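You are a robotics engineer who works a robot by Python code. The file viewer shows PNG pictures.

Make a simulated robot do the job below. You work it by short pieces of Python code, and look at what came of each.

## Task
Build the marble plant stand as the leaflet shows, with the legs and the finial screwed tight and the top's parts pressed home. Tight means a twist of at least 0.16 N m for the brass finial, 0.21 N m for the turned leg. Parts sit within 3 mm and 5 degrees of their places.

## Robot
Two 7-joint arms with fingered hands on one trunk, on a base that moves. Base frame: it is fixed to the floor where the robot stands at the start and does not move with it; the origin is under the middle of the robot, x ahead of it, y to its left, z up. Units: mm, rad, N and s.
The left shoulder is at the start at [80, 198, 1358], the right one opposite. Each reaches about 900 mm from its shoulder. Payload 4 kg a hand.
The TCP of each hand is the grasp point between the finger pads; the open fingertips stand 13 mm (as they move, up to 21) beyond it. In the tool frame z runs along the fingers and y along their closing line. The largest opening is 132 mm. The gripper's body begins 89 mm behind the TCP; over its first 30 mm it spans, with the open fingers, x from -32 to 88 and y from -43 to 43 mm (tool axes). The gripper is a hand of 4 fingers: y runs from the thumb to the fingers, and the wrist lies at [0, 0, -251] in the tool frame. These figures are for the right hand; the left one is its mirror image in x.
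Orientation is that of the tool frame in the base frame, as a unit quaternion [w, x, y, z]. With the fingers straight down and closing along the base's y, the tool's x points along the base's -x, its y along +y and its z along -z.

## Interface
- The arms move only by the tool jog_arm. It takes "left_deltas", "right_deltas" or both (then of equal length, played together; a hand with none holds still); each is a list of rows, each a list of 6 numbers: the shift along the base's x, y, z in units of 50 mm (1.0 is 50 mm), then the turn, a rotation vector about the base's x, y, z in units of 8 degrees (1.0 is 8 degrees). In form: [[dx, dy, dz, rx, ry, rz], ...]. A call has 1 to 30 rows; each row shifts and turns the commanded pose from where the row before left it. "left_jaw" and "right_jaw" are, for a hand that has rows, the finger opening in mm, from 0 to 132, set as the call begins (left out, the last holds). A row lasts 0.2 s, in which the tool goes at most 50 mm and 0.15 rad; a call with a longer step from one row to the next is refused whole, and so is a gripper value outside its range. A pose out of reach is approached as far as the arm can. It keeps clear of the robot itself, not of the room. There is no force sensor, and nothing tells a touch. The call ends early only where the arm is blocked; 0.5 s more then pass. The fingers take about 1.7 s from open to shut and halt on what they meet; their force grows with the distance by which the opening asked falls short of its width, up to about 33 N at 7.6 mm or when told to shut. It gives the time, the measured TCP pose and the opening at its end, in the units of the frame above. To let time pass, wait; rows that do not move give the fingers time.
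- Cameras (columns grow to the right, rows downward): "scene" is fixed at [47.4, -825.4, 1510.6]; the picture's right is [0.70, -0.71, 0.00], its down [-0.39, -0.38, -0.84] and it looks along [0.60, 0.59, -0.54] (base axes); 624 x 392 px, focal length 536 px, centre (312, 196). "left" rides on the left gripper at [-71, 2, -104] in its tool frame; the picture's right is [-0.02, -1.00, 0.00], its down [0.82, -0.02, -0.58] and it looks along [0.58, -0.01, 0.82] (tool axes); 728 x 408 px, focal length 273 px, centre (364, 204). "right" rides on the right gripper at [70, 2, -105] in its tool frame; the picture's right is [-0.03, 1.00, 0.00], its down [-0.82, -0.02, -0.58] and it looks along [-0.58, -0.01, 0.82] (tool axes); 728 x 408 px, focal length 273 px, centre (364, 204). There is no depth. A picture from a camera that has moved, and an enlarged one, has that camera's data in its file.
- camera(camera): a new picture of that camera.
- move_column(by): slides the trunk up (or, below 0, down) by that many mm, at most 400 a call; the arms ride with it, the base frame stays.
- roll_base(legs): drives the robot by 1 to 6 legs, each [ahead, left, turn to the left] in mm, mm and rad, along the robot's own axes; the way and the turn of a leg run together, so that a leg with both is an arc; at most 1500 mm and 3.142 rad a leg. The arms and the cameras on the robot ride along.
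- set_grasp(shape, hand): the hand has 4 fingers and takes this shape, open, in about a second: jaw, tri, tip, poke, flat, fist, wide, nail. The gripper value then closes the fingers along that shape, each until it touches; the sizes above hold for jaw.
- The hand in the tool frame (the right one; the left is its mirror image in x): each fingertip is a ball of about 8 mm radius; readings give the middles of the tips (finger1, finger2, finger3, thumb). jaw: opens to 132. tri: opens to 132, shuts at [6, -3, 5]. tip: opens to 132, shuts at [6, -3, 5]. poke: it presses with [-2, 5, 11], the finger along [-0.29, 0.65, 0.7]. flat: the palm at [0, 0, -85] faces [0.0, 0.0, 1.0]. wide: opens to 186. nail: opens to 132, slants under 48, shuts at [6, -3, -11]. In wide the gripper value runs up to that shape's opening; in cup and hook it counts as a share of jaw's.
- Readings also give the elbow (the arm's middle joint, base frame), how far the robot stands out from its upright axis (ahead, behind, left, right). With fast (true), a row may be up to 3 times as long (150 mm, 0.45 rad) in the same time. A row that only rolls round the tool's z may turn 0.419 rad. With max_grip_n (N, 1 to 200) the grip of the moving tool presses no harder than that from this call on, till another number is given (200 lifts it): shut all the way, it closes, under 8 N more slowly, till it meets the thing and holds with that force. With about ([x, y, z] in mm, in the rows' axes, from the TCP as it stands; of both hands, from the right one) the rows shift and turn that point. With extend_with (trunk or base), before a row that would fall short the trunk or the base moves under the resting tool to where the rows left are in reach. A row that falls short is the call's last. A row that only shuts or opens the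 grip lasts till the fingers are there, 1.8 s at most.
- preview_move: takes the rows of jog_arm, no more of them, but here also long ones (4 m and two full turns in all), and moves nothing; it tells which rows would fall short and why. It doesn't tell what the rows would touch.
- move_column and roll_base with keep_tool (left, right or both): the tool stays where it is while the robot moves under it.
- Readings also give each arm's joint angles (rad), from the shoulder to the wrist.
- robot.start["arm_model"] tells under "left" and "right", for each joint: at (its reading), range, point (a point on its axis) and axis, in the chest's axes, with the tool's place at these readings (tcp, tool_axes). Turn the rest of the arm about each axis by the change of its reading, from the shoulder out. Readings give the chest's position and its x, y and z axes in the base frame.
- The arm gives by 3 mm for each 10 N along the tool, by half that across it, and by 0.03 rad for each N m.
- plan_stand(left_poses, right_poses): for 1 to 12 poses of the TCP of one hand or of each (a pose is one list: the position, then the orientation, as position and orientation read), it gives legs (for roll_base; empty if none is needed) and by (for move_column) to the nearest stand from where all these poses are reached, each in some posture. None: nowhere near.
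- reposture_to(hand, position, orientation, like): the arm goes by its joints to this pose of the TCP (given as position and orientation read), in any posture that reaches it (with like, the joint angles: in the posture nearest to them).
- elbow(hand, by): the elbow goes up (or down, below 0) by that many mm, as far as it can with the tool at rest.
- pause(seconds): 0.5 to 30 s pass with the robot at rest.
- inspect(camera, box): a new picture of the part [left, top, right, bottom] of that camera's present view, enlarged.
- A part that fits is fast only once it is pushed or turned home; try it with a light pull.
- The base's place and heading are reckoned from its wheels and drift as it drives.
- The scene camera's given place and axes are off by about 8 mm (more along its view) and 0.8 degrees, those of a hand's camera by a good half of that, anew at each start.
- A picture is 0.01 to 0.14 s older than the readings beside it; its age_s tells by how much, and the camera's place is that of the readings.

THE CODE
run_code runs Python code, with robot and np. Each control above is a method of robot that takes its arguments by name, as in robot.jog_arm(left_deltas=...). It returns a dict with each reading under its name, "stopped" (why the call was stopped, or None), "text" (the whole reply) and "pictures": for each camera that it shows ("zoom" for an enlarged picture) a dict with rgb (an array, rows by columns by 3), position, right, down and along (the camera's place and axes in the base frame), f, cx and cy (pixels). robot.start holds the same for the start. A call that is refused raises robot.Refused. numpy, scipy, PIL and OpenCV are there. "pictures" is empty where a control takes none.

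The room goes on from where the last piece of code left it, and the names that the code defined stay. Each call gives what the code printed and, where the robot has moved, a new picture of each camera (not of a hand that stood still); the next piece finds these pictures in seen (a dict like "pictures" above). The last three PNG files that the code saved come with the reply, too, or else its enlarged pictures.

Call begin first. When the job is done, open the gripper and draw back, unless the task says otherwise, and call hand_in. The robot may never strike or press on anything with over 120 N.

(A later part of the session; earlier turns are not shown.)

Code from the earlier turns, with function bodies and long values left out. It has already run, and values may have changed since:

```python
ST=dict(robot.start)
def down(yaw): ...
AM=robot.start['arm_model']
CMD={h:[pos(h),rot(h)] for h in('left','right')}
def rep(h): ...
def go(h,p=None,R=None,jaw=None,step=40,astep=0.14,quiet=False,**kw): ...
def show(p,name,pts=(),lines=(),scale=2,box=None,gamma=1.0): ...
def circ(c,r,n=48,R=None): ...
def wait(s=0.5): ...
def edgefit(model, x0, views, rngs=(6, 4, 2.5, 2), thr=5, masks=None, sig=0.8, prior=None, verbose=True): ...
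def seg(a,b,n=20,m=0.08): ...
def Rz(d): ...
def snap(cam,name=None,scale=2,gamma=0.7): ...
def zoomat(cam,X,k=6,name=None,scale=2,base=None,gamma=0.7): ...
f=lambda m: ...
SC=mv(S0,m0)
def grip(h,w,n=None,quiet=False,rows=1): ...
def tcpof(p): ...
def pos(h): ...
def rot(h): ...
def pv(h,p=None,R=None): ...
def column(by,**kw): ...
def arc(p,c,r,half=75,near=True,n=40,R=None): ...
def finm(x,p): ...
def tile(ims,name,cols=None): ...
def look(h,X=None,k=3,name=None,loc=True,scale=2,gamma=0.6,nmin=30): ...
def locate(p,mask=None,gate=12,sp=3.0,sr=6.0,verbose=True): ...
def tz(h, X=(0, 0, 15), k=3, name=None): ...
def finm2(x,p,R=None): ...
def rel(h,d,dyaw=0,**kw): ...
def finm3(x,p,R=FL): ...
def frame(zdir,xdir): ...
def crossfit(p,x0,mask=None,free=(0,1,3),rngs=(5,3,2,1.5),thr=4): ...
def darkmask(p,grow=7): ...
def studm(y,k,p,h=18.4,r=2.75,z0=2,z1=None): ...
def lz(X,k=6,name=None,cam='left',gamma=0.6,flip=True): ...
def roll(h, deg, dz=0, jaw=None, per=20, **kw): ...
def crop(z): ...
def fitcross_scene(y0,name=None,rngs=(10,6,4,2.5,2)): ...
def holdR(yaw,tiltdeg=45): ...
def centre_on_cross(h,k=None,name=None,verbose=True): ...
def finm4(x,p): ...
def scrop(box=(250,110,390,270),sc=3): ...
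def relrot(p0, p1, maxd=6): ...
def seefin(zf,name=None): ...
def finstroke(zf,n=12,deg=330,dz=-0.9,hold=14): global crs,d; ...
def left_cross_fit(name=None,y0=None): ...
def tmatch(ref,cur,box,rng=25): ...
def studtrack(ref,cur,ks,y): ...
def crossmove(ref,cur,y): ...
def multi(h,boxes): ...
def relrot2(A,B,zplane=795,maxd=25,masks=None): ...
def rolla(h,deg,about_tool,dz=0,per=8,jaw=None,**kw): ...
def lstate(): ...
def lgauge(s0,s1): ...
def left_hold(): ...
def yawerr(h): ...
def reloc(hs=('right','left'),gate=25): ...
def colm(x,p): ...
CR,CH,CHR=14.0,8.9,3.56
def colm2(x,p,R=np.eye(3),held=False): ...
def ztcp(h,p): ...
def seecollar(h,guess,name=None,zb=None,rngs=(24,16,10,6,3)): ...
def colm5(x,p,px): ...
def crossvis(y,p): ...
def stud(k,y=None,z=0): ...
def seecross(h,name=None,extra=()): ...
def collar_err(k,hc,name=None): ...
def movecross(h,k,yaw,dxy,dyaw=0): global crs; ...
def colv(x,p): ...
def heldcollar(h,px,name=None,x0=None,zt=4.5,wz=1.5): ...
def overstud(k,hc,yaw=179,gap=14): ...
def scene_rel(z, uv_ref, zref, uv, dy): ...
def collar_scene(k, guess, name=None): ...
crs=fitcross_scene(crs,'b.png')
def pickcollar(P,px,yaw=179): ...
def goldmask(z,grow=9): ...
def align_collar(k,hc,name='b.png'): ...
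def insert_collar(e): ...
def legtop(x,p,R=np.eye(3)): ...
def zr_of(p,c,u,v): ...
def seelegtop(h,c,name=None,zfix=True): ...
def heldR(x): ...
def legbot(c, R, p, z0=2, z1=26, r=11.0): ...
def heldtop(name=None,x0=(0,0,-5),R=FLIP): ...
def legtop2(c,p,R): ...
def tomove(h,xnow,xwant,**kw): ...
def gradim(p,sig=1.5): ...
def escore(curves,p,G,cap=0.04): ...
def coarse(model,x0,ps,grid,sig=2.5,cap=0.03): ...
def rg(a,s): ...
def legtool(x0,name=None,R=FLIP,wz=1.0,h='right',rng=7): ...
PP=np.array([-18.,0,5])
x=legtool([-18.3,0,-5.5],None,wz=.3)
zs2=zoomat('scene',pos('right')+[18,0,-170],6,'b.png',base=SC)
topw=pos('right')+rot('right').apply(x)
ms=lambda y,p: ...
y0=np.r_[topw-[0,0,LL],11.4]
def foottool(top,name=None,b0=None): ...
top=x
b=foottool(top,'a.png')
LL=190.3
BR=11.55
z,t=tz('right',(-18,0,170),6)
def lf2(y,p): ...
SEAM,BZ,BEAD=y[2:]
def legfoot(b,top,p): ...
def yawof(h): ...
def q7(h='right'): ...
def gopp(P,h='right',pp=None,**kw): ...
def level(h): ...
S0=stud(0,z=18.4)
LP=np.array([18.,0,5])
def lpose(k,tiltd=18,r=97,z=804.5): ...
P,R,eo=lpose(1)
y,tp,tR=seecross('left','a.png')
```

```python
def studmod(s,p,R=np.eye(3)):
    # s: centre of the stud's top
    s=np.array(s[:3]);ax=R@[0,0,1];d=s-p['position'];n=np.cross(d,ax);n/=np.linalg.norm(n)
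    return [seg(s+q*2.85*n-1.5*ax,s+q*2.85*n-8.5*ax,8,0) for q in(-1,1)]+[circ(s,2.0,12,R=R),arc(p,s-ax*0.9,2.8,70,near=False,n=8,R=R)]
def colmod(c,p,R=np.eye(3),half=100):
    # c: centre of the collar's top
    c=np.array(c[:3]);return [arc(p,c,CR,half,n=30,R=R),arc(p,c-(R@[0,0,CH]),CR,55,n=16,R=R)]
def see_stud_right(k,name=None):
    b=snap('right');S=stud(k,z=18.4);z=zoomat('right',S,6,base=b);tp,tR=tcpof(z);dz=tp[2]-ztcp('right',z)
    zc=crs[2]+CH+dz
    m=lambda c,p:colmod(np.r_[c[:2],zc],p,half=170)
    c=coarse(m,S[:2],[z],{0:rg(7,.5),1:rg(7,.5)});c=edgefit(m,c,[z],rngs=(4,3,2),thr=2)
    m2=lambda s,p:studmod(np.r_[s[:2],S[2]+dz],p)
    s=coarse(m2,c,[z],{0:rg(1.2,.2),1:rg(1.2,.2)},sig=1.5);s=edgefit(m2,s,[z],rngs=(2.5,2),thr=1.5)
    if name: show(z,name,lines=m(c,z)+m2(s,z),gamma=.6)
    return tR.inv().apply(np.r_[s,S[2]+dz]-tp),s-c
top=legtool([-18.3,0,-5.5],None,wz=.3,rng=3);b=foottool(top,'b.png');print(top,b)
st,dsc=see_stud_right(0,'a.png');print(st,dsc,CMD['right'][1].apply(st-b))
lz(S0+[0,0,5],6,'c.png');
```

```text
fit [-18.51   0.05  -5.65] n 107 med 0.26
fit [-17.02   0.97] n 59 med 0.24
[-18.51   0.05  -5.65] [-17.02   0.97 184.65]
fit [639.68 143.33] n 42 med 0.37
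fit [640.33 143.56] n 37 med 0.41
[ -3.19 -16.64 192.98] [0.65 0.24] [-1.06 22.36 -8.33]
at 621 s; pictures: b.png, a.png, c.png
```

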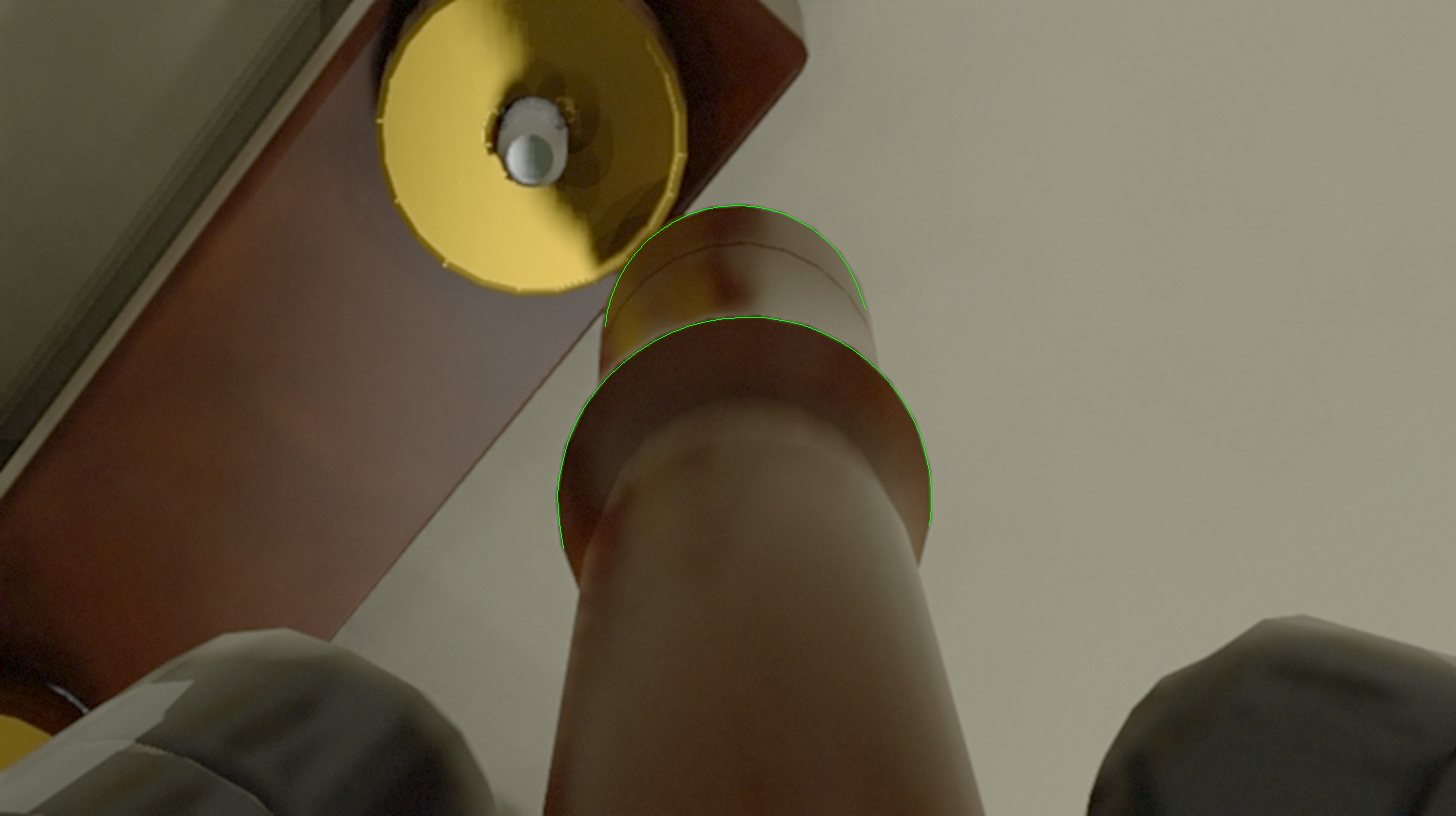

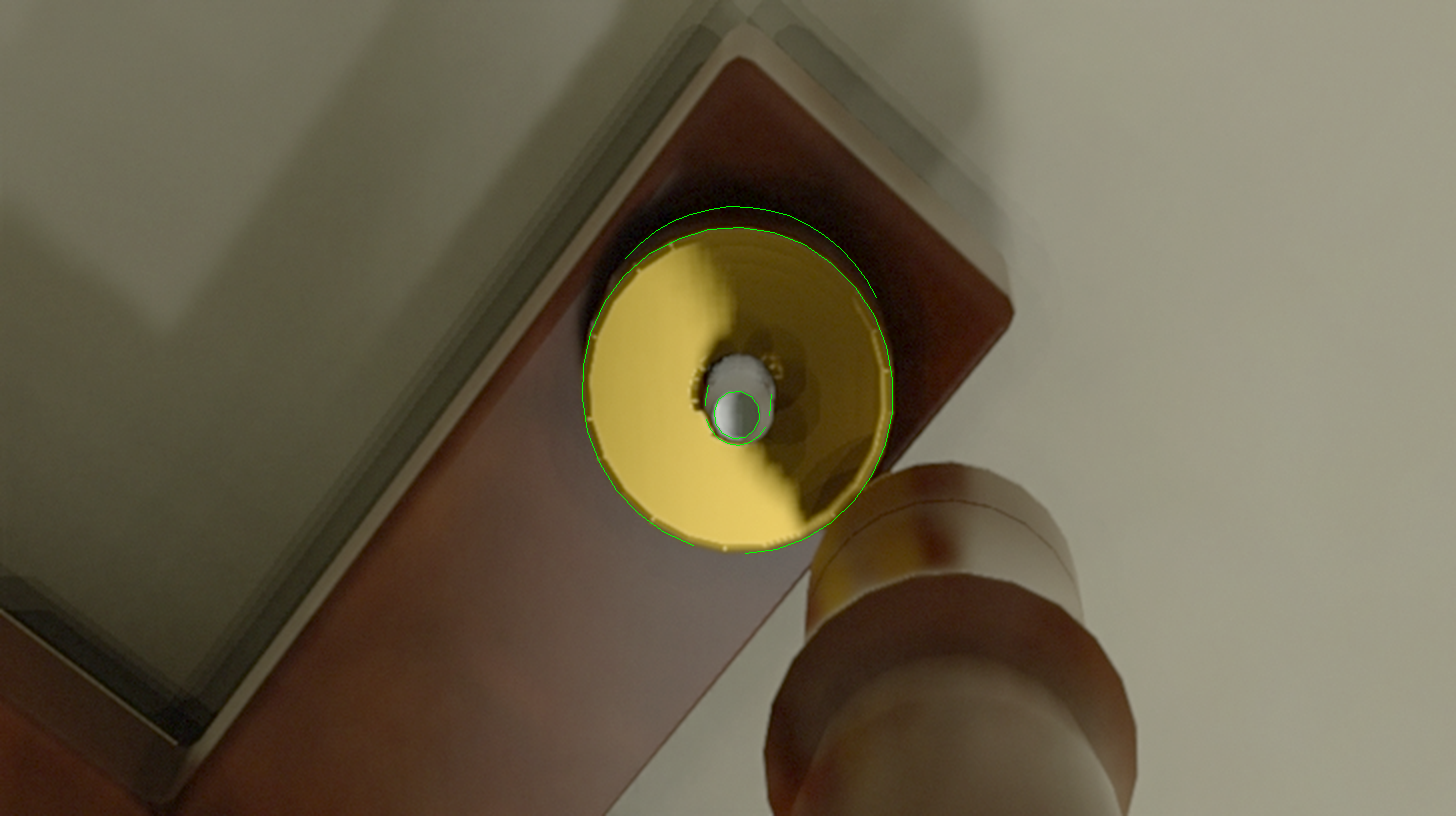

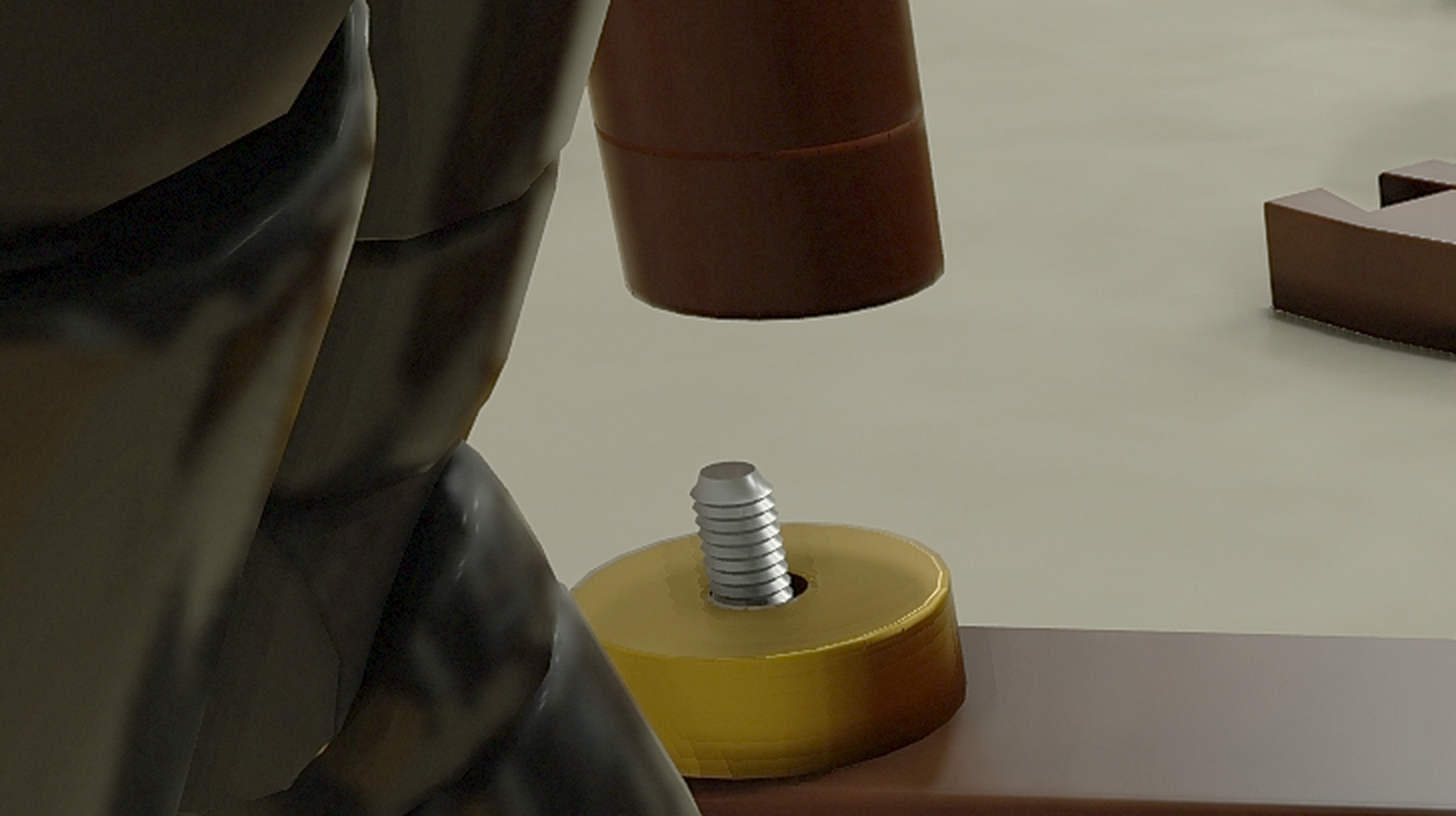

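```python
e=CMD['right'][1].apply(st-b)
rel('right',e+[0,0,4.5],step=5,quiet=True)
def side_err(cam,S,name=None,gap=4.5):
    z=zoomat(cam,S+[0,0,3],6,base=SC if cam=='scene' else None)
    lat=np.cross(S-z['position'],[0,0,1]);lat/=np.linalg.norm(lat)
    cm=lambda x,p:colmod(S+lat*x[0]+[0,0,x[1]-9.5],p,half=85)+[arc(p,S+lat*x[0]+[0,0,x[1]-9.5],CR,85,near=False,n=20)]
    c=coarse(cm,[0,0],[z],{0:rg(6,.3),1:rg(5,.3)});c=edgefit(cm,c,[z],rngs=(4,3,2),thr=2,verbose=False)
    sm=lambda x,p:[seg(S+lat*(x[0]+q*2.8)+[0,0,c[1]-2.2],S+lat*(x[0]+q*2.8)+[0,0,c[1]-8],12,0) for q in(-1,1)]
    s=coarse(sm,[c[0]],[z],{0:rg(1.2,.1)},sig=1.5,cap=.1)
    fm=lambda x,p:legbot(S+lat*x[0]+[0,0,x[1]],np.eye(3),p,2,22,r=BR)
    f=coarse(fm,[s[0],c[1]+gap],[z],{0:rg(4,.2),1:rg(4,.25)});f=edgefit(fm,f,[z],rngs=(3,2),thr=2,verbose=False)
    if name: show(z,name,lines=cm(c,z)+sm(s,z)+fm(f,z),gamma=.6)
    print(cam,'lat',lat,'stud-foot',s[0]-f[0],'gap',f[1]-c[1])
    return lat[:2],s[0]-f[0],f[1]-c[1]
rl=side_err('left',S0,'a.png');rs=side_err('scene',S0,'b.png')
def collar_right(k,dsc,b,name=None):
    bb=snap('right');S=stud(k,z=18.4);z=zoomat('right',S,6,base=bb);tp,tR=tcpof(z);dz=tp[2]-ztcp('right',z);zc=crs[2]+CH+dz
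    m=lambda c,p:[arc(p,np.r_[c[:2],zc],CR,75,n=30)]
    f=tp+tR.apply(b)
    c=coarse(m,f[:2]-dsc,[z],{0:rg(1.5,.15),1:rg(1.5,.15)},sig=1.5,cap=.1);c=edgefit(m,c,[z],rngs=(3,2),thr=2)
    if name: show(z,name,lines=m(c,z),gamma=.6)
    return np.r_[c+dsc,S[2]+dz]-f
er=collar_right(0,dsc,b,'c.png');print(er,er[:2]@rl[0],er[:2]@rs[0])
```

```text
left lat [-0.94 -0.35  0.  ] stud-foot -1.2096710930159282 gap 3.3080913030156562
scene lat [ 0.85 -0.52  0.  ] stud-foot 1.1684558596011159 gap 3.7254750024354992
fit [640.95 144.11] n 27 med 0.18
[-0.2  -0.89 -3.84] 0.49779181274660794 0.2970403943117301
at 623 s; pictures: scene, right, a.png, b.png, c.png
```

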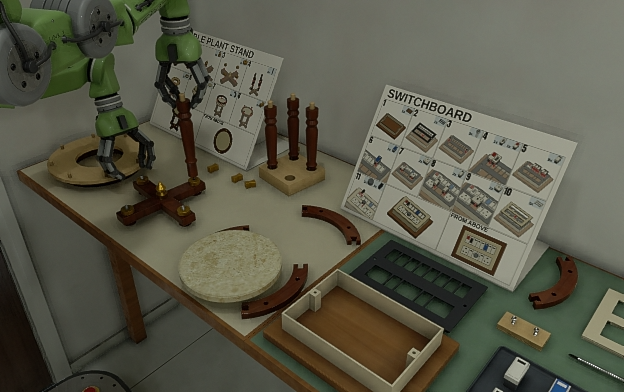

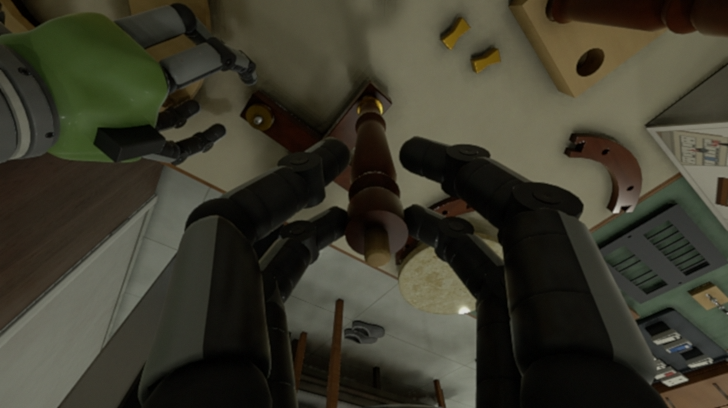

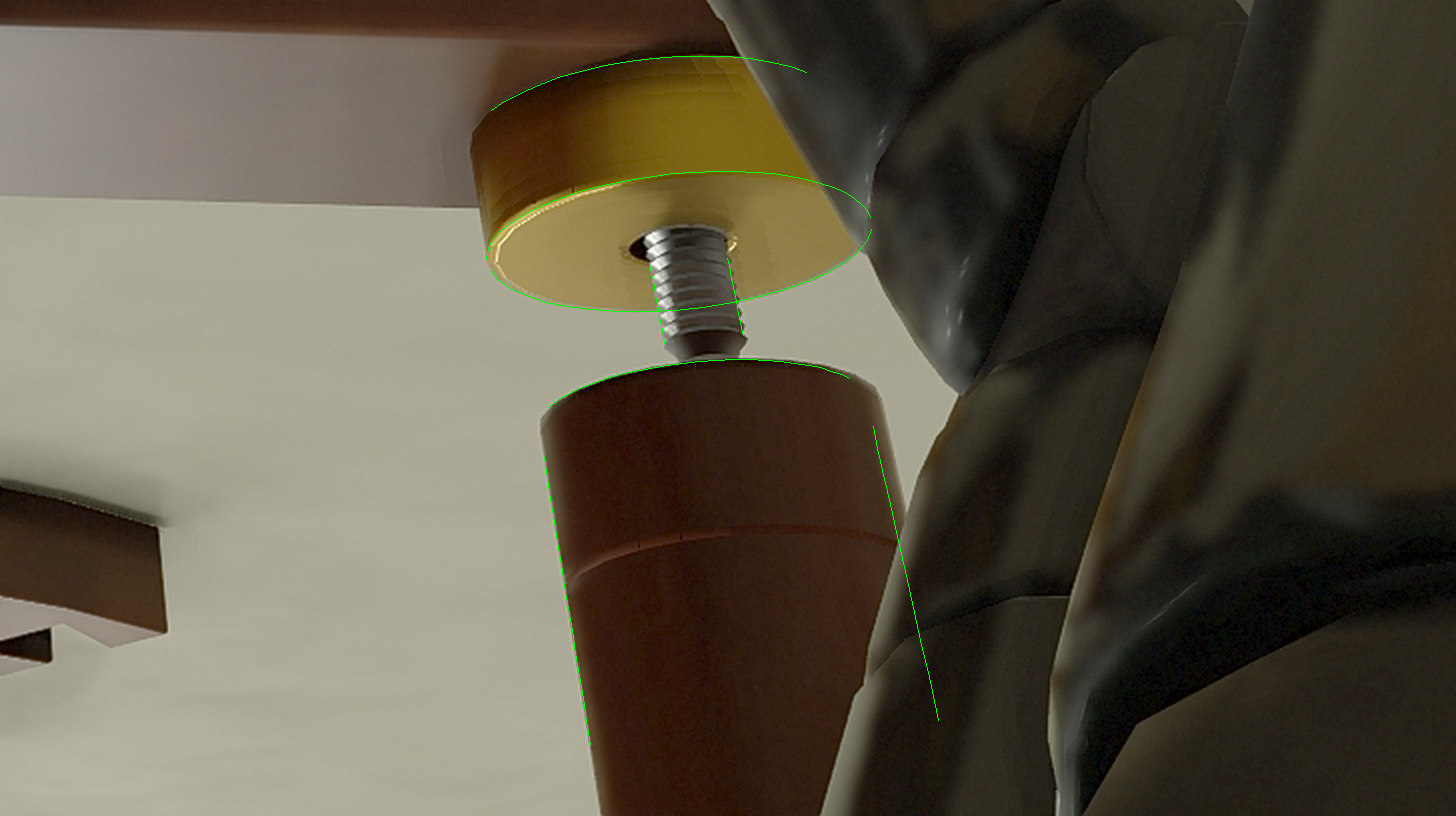

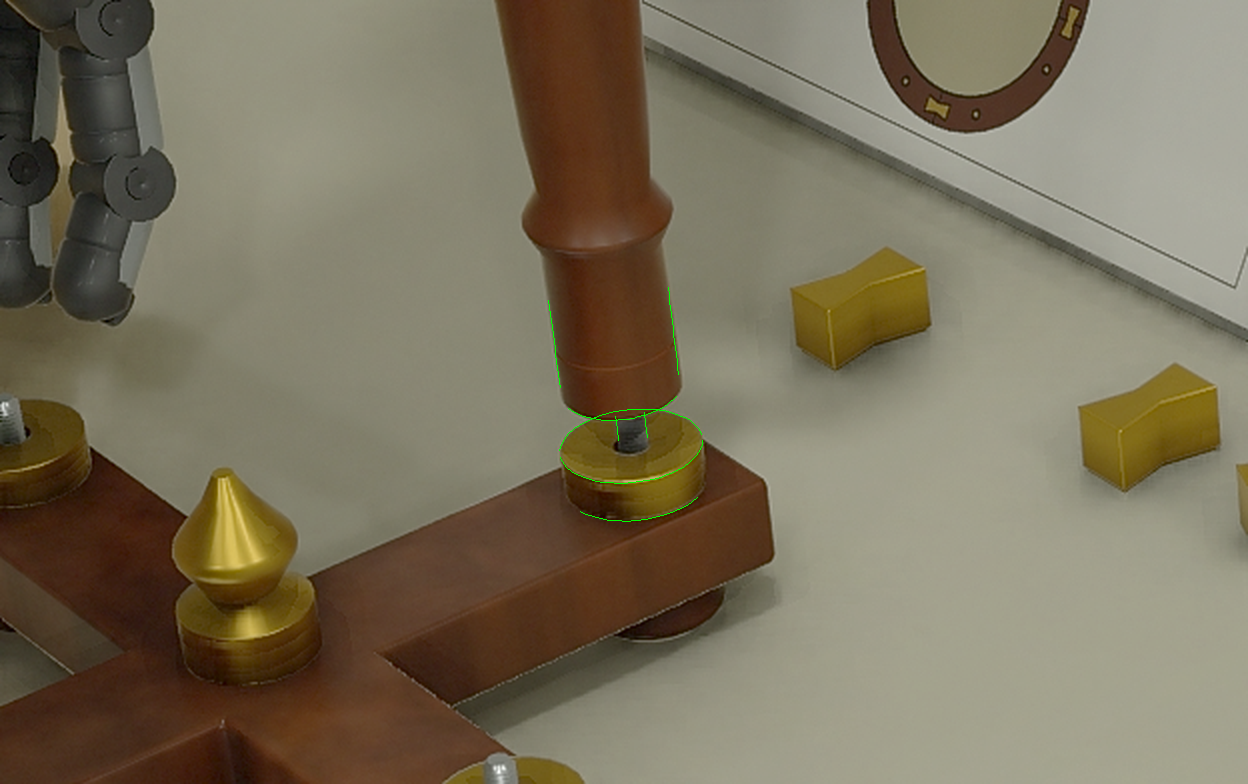

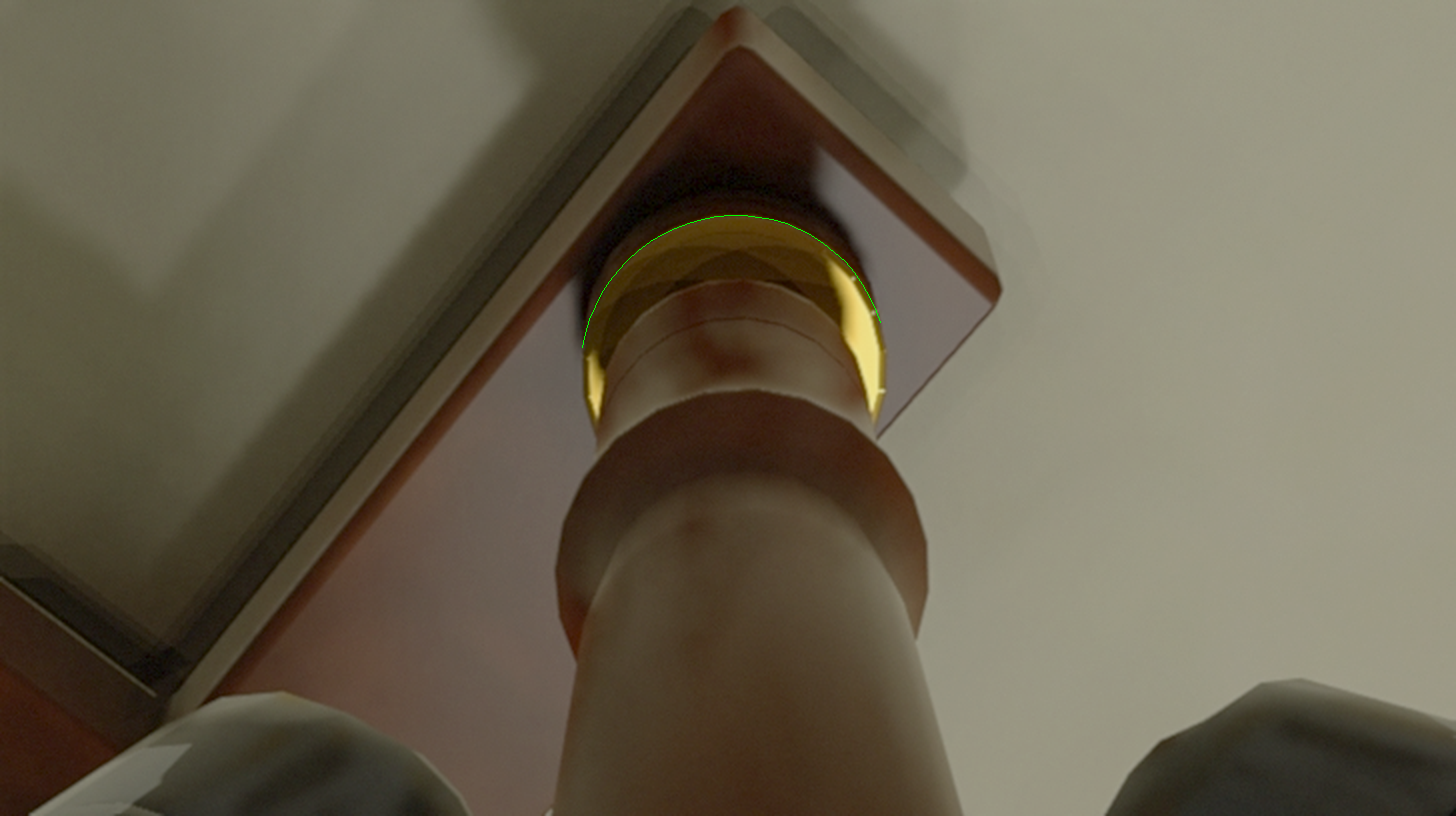

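```python
rel('right',[0.95,-0.4,-1.5],quiet=True)
rl=side_err('left',S0,None,gap=2);rs=side_err('scene',S0,None,gap=2)
rel('right',[0,0,-5],step=1,quiet=True)
rl=side_err('left',S0,'a.png',gap=-2);rs=side_err('scene',S0,'b.png',gap=-2);rep('right')
top=legtool([-18.3,0,-5.5],None,wz=.3,rng=3)
```

```text
left lat [-0.94 -0.35  0.  ] stud-foot 0.05516579384169373 gap 1.8978033462328296
scene lat [ 0.85 -0.52  0.  ] stud-foot 0.5258562641224243 gap 3.0863986891627975
left lat [-0.94 -0.35  0.  ] stud-foot -0.646007782224373 gap -2.3294843004220196
scene lat [ 0.85 -0.52  0.  ] stud-foot 0.7260368561808339 gap -3.4067634253009835
right pos [ 654.36  156.82 1012.9 ] err [ 0.53  0.53 -1.97] rerr [-0.04  0.11  0.1 ] w 20.9 q [-0.52  0.03  1.32  0.34  2.43  2.09 -2.48]
fit [-18.62   0.05  -5.48] n 109 med 0.34
at 624 s; pictures: scene, right, a.png, b.png
```

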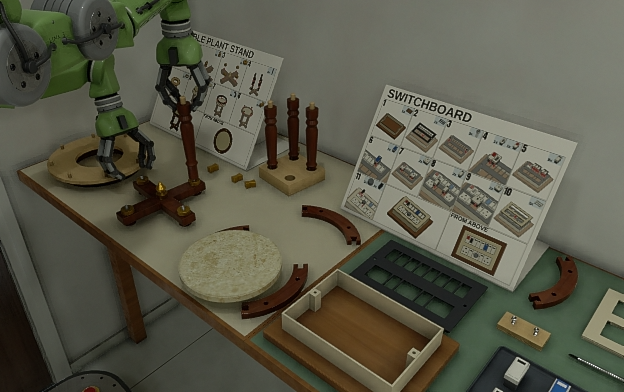

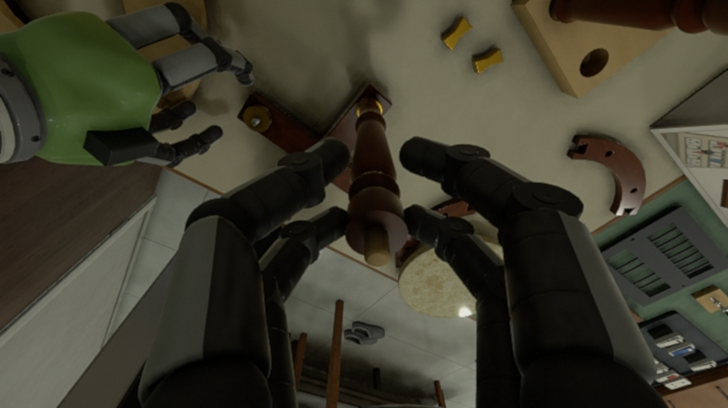

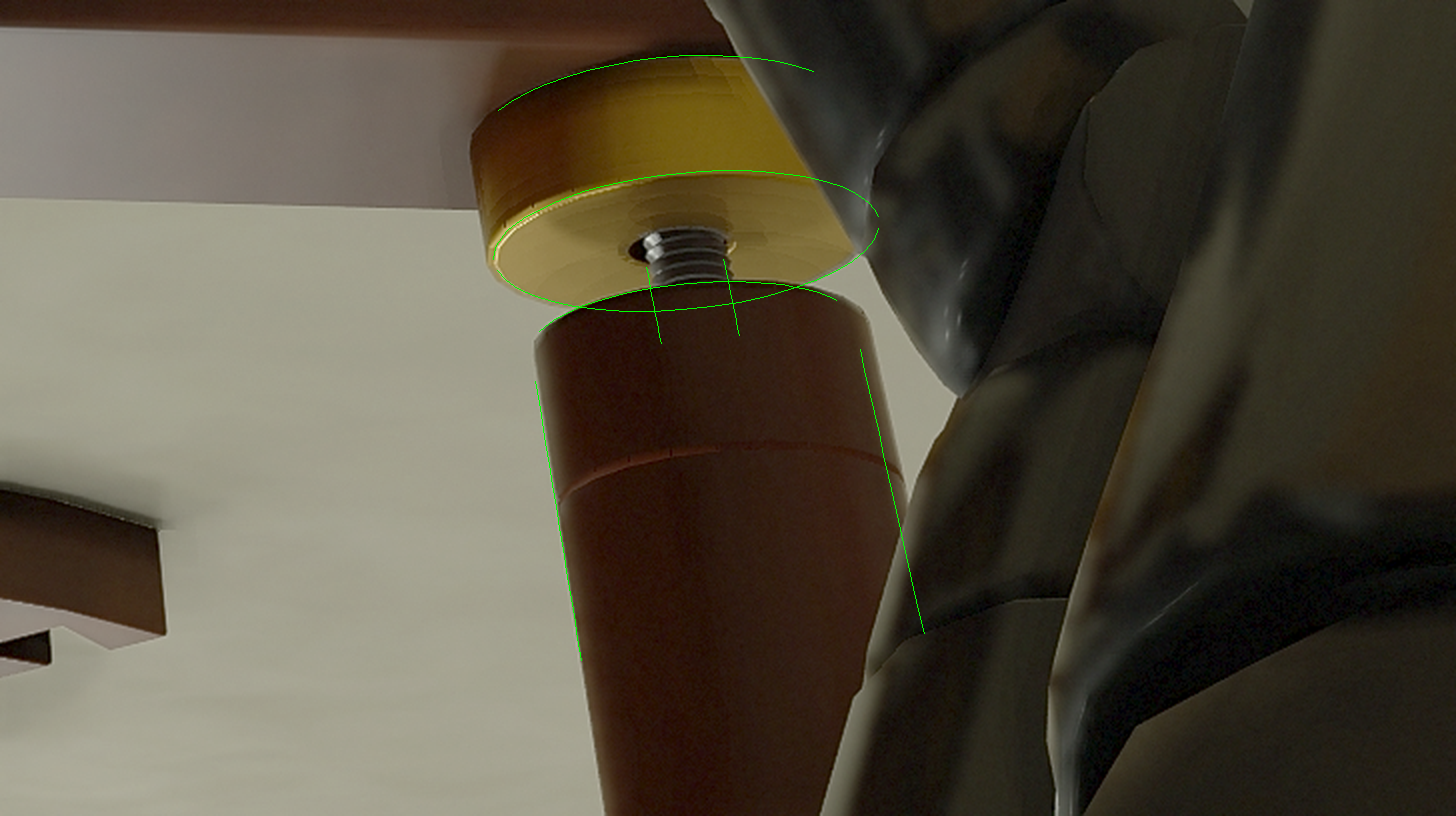

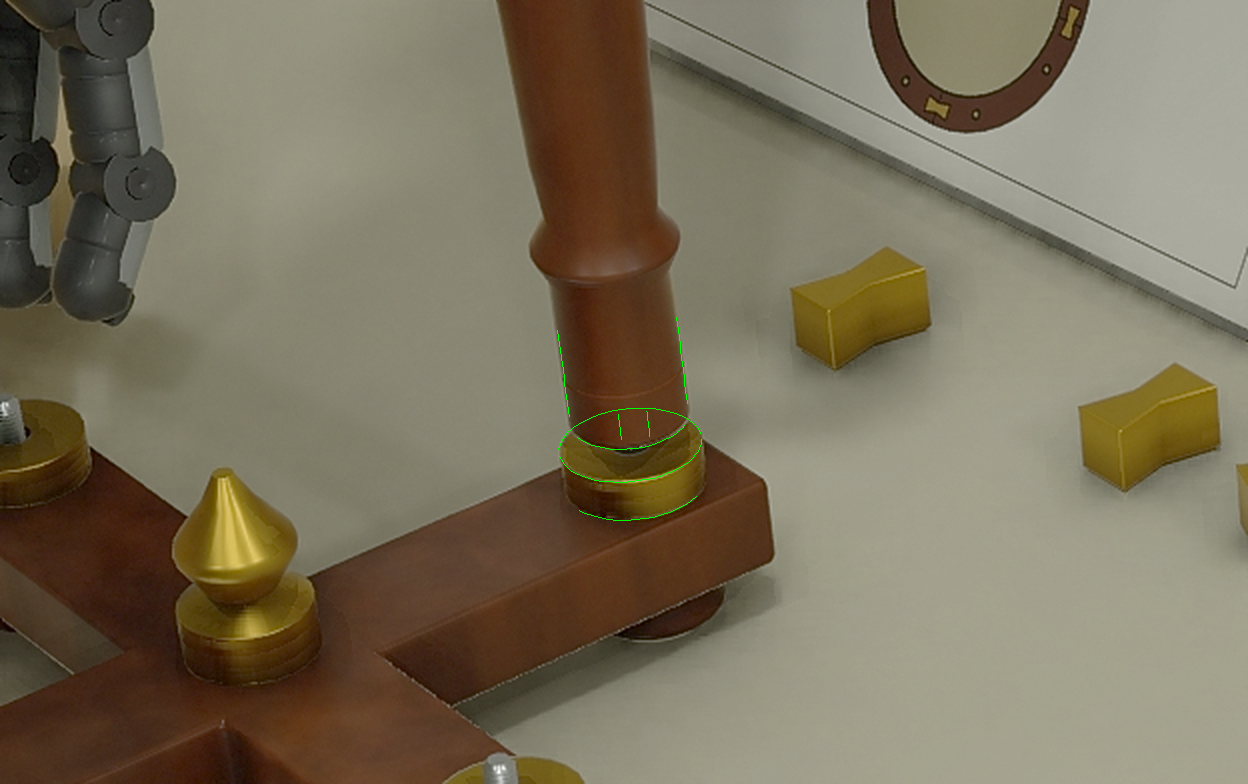

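```python
rel('right',[0,0,-3],step=1,quiet=True)
rl=side_err('left',S0,None,gap=-4);rs=side_err('scene',S0,'b.png',gap=-4);rep('right')
def left_pinch(k,r=97,z=804.5,press=4):
    for it in range(2):
        y,tp,tR=seecross('left','a.png')
        T=np.array(y[:3])+Rz(y[3]+90*k)@[r,0,z-crs[2]];d=T-(tp+tR.apply(LP));print('left d',d)
        rel('left',d+([0,0,4] if it==0 else 0),step=6,quiet=True)
    grip('left',24,n=200);wait(1.5)
    rel('left',[0,0,-press],step=1.5);print(ST['left_fingertips'])
left_pinch(1)
y=fitcross_scene(crs,'c.png')
```

```text
left lat [-0.94 -0.35  0.  ] stud-foot -0.5151205761814404 gap -5.676492587431484
scene lat [ 0.85 -0.52  0.  ] stud-foot -1.9839520474031318 gap -6.008175359554263
right pos [ 654.96  156.52 1009.9 ] err [ 1.13  0.23 -1.97] rerr [-0.11 -0.04  0.1 ] w 21.0 q [-0.52  0.03  1.32  0.34  2.44  2.08 -2.47]
fit [551.31 148.64 812.82  -1.17] n 150 med 0.25
left d [ -1.45 -16.79 -23.57]
fit [552.64 148.12 813.24  -1.  ] n 150 med 0.26
left d [ 0.1  -0.97 -3.3 ]
left w 25.0 [[-17.8, 17.1, 5.2], [17.5, 22.9, 6.0], [17.9, -24.1, 7.5], [-18.1, -19.3, 4.6]]
left pos [554.5  262.17 803.9 ] err [1.56 0.57 5.07] rerr [-0.23 -0.23  0.38] w 25.4 q [ 0.09 -0.32  0.57  1.26  2.87  1.87 -0.71]
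[[-17.5, 20.0, 4.6], [18.1, 23.4, 5.7], [18.1, -22.3, 5.4], [-18.8, -20.0, 4.9]]
fit [552.45 145.9   -0.77] n 136 med 0.26
at 632 s; pictures: scene, left, b.png, a.png, c.png
```

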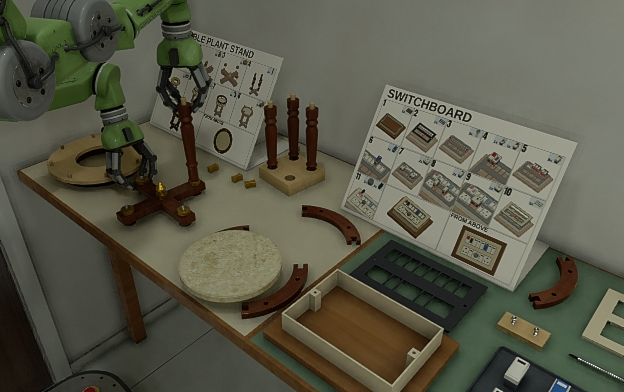

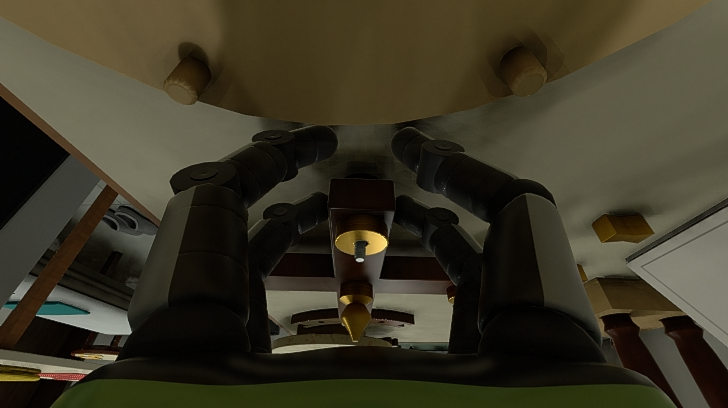

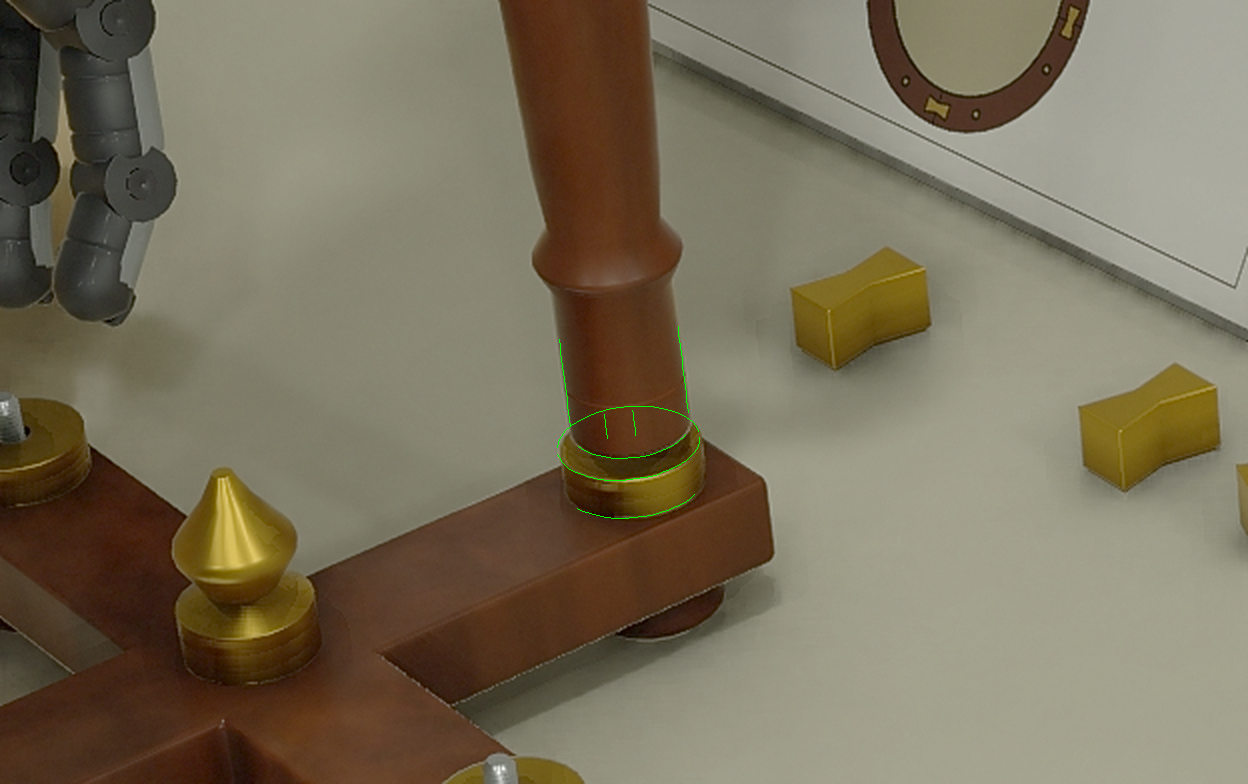

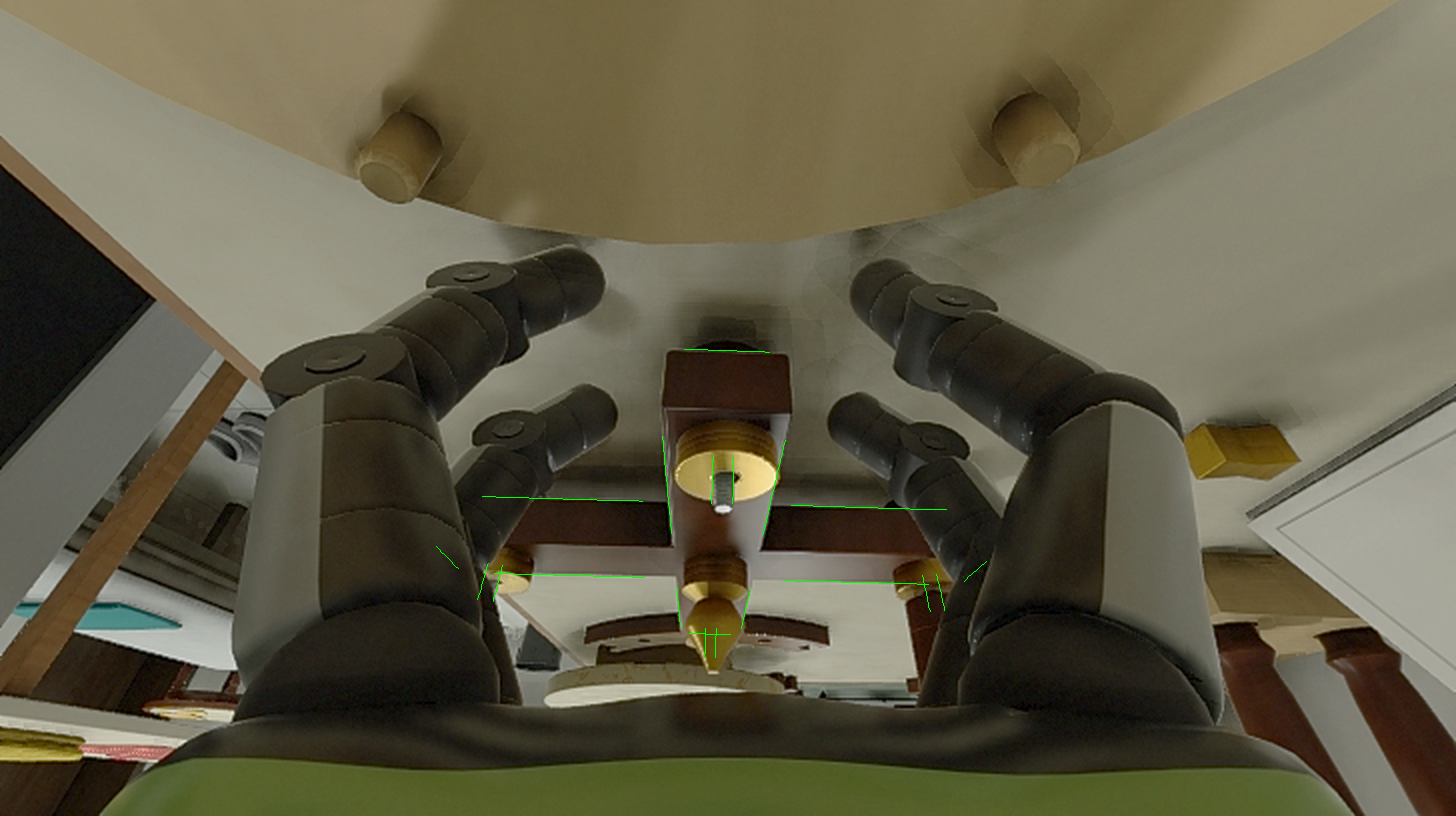

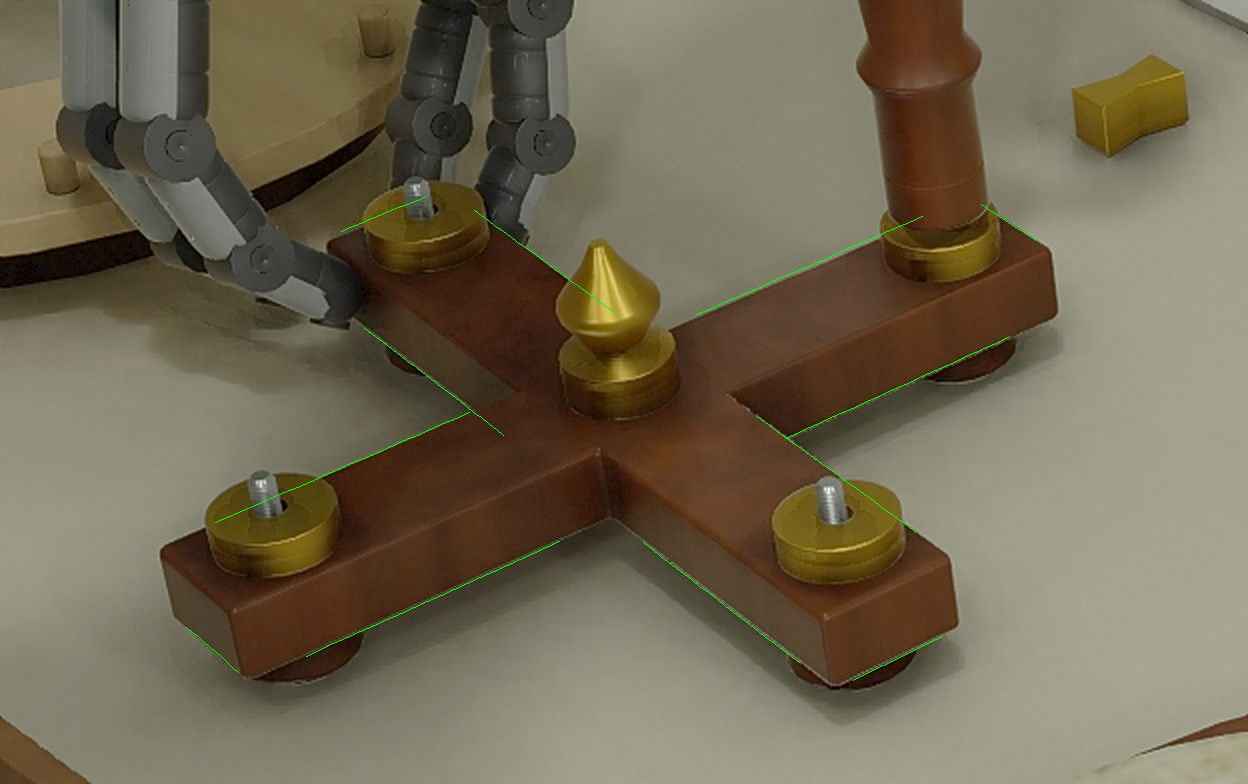

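```python
def footz(k,g0,name=None):
    S=stud(k,z=CH);z=zoomat('scene',S+[0,0,12],6,base=SC)
    lat=np.cross(S-z['position'],[0,0,1]);lat/=np.linalg.norm(lat)
    def fm(x,p):
        c=S+lat*x[0]+[0,0,x[1]];return legbot(c,np.eye(3),p,2,28,r=BR)+[arc(p,c+[0,0,SEAM],BR,60,n=16)]
    f=coarse(fm,[0,g0],[z],{0:rg(3,.2),1:rg(2.5,.2)},sig=1.5,cap=.06);f=edgefit(lambda x,p:fm(x,p)[:3],f,[z],rngs=(2.5,2),thr=2,verbose=False)
    if name: show(z,name,lines=fm(f,z),gamma=.6)
    return f
def rstate():
    e=pos('right')-CMD['right'][0];return dict(err=e.round(1).tolist(),yaw=float(yawerr('right')),q7=q7())
print(footz(0,4),rstate())
rel('right',[0,0,-1.5],quiet=True);print(footz(0,4),rstate())
for i in range(3):
    rolla('right',100,PP,dz=-0.3);print(footz(0,3.5,'a.png'),rstate())
top=legtool([-18.3,0,-5.5],'b.png',wz=.3,rng=3)
```

```text
[0.24 3.96] {'err': [0.4, 0.6, -2.1], 'yaw': 0.1, 'q7': -2.477}
[0.23 3.95] {'err': [0.6, 0.6, -0.9], 'yaw': 0.1, 'q7': -2.484}
[0.07 3.65] {'err': [0.7, -0.3, -1.4], 'yaw': 0.07, 'q7': -0.916}
[0.29 3.52] {'err': [0.5, 0.4, -0.7], 'yaw': 0.09, 'q7': 0.717}
[0.41 3.17] {'err': [0.6, 1.5, -1.7], 'yaw': 0.37, 'q7': 2.321}
fit [-18.3    0.21  -6.64] n 106 med 0.26
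at 642 s; pictures: scene, right, a.png, b.png
```

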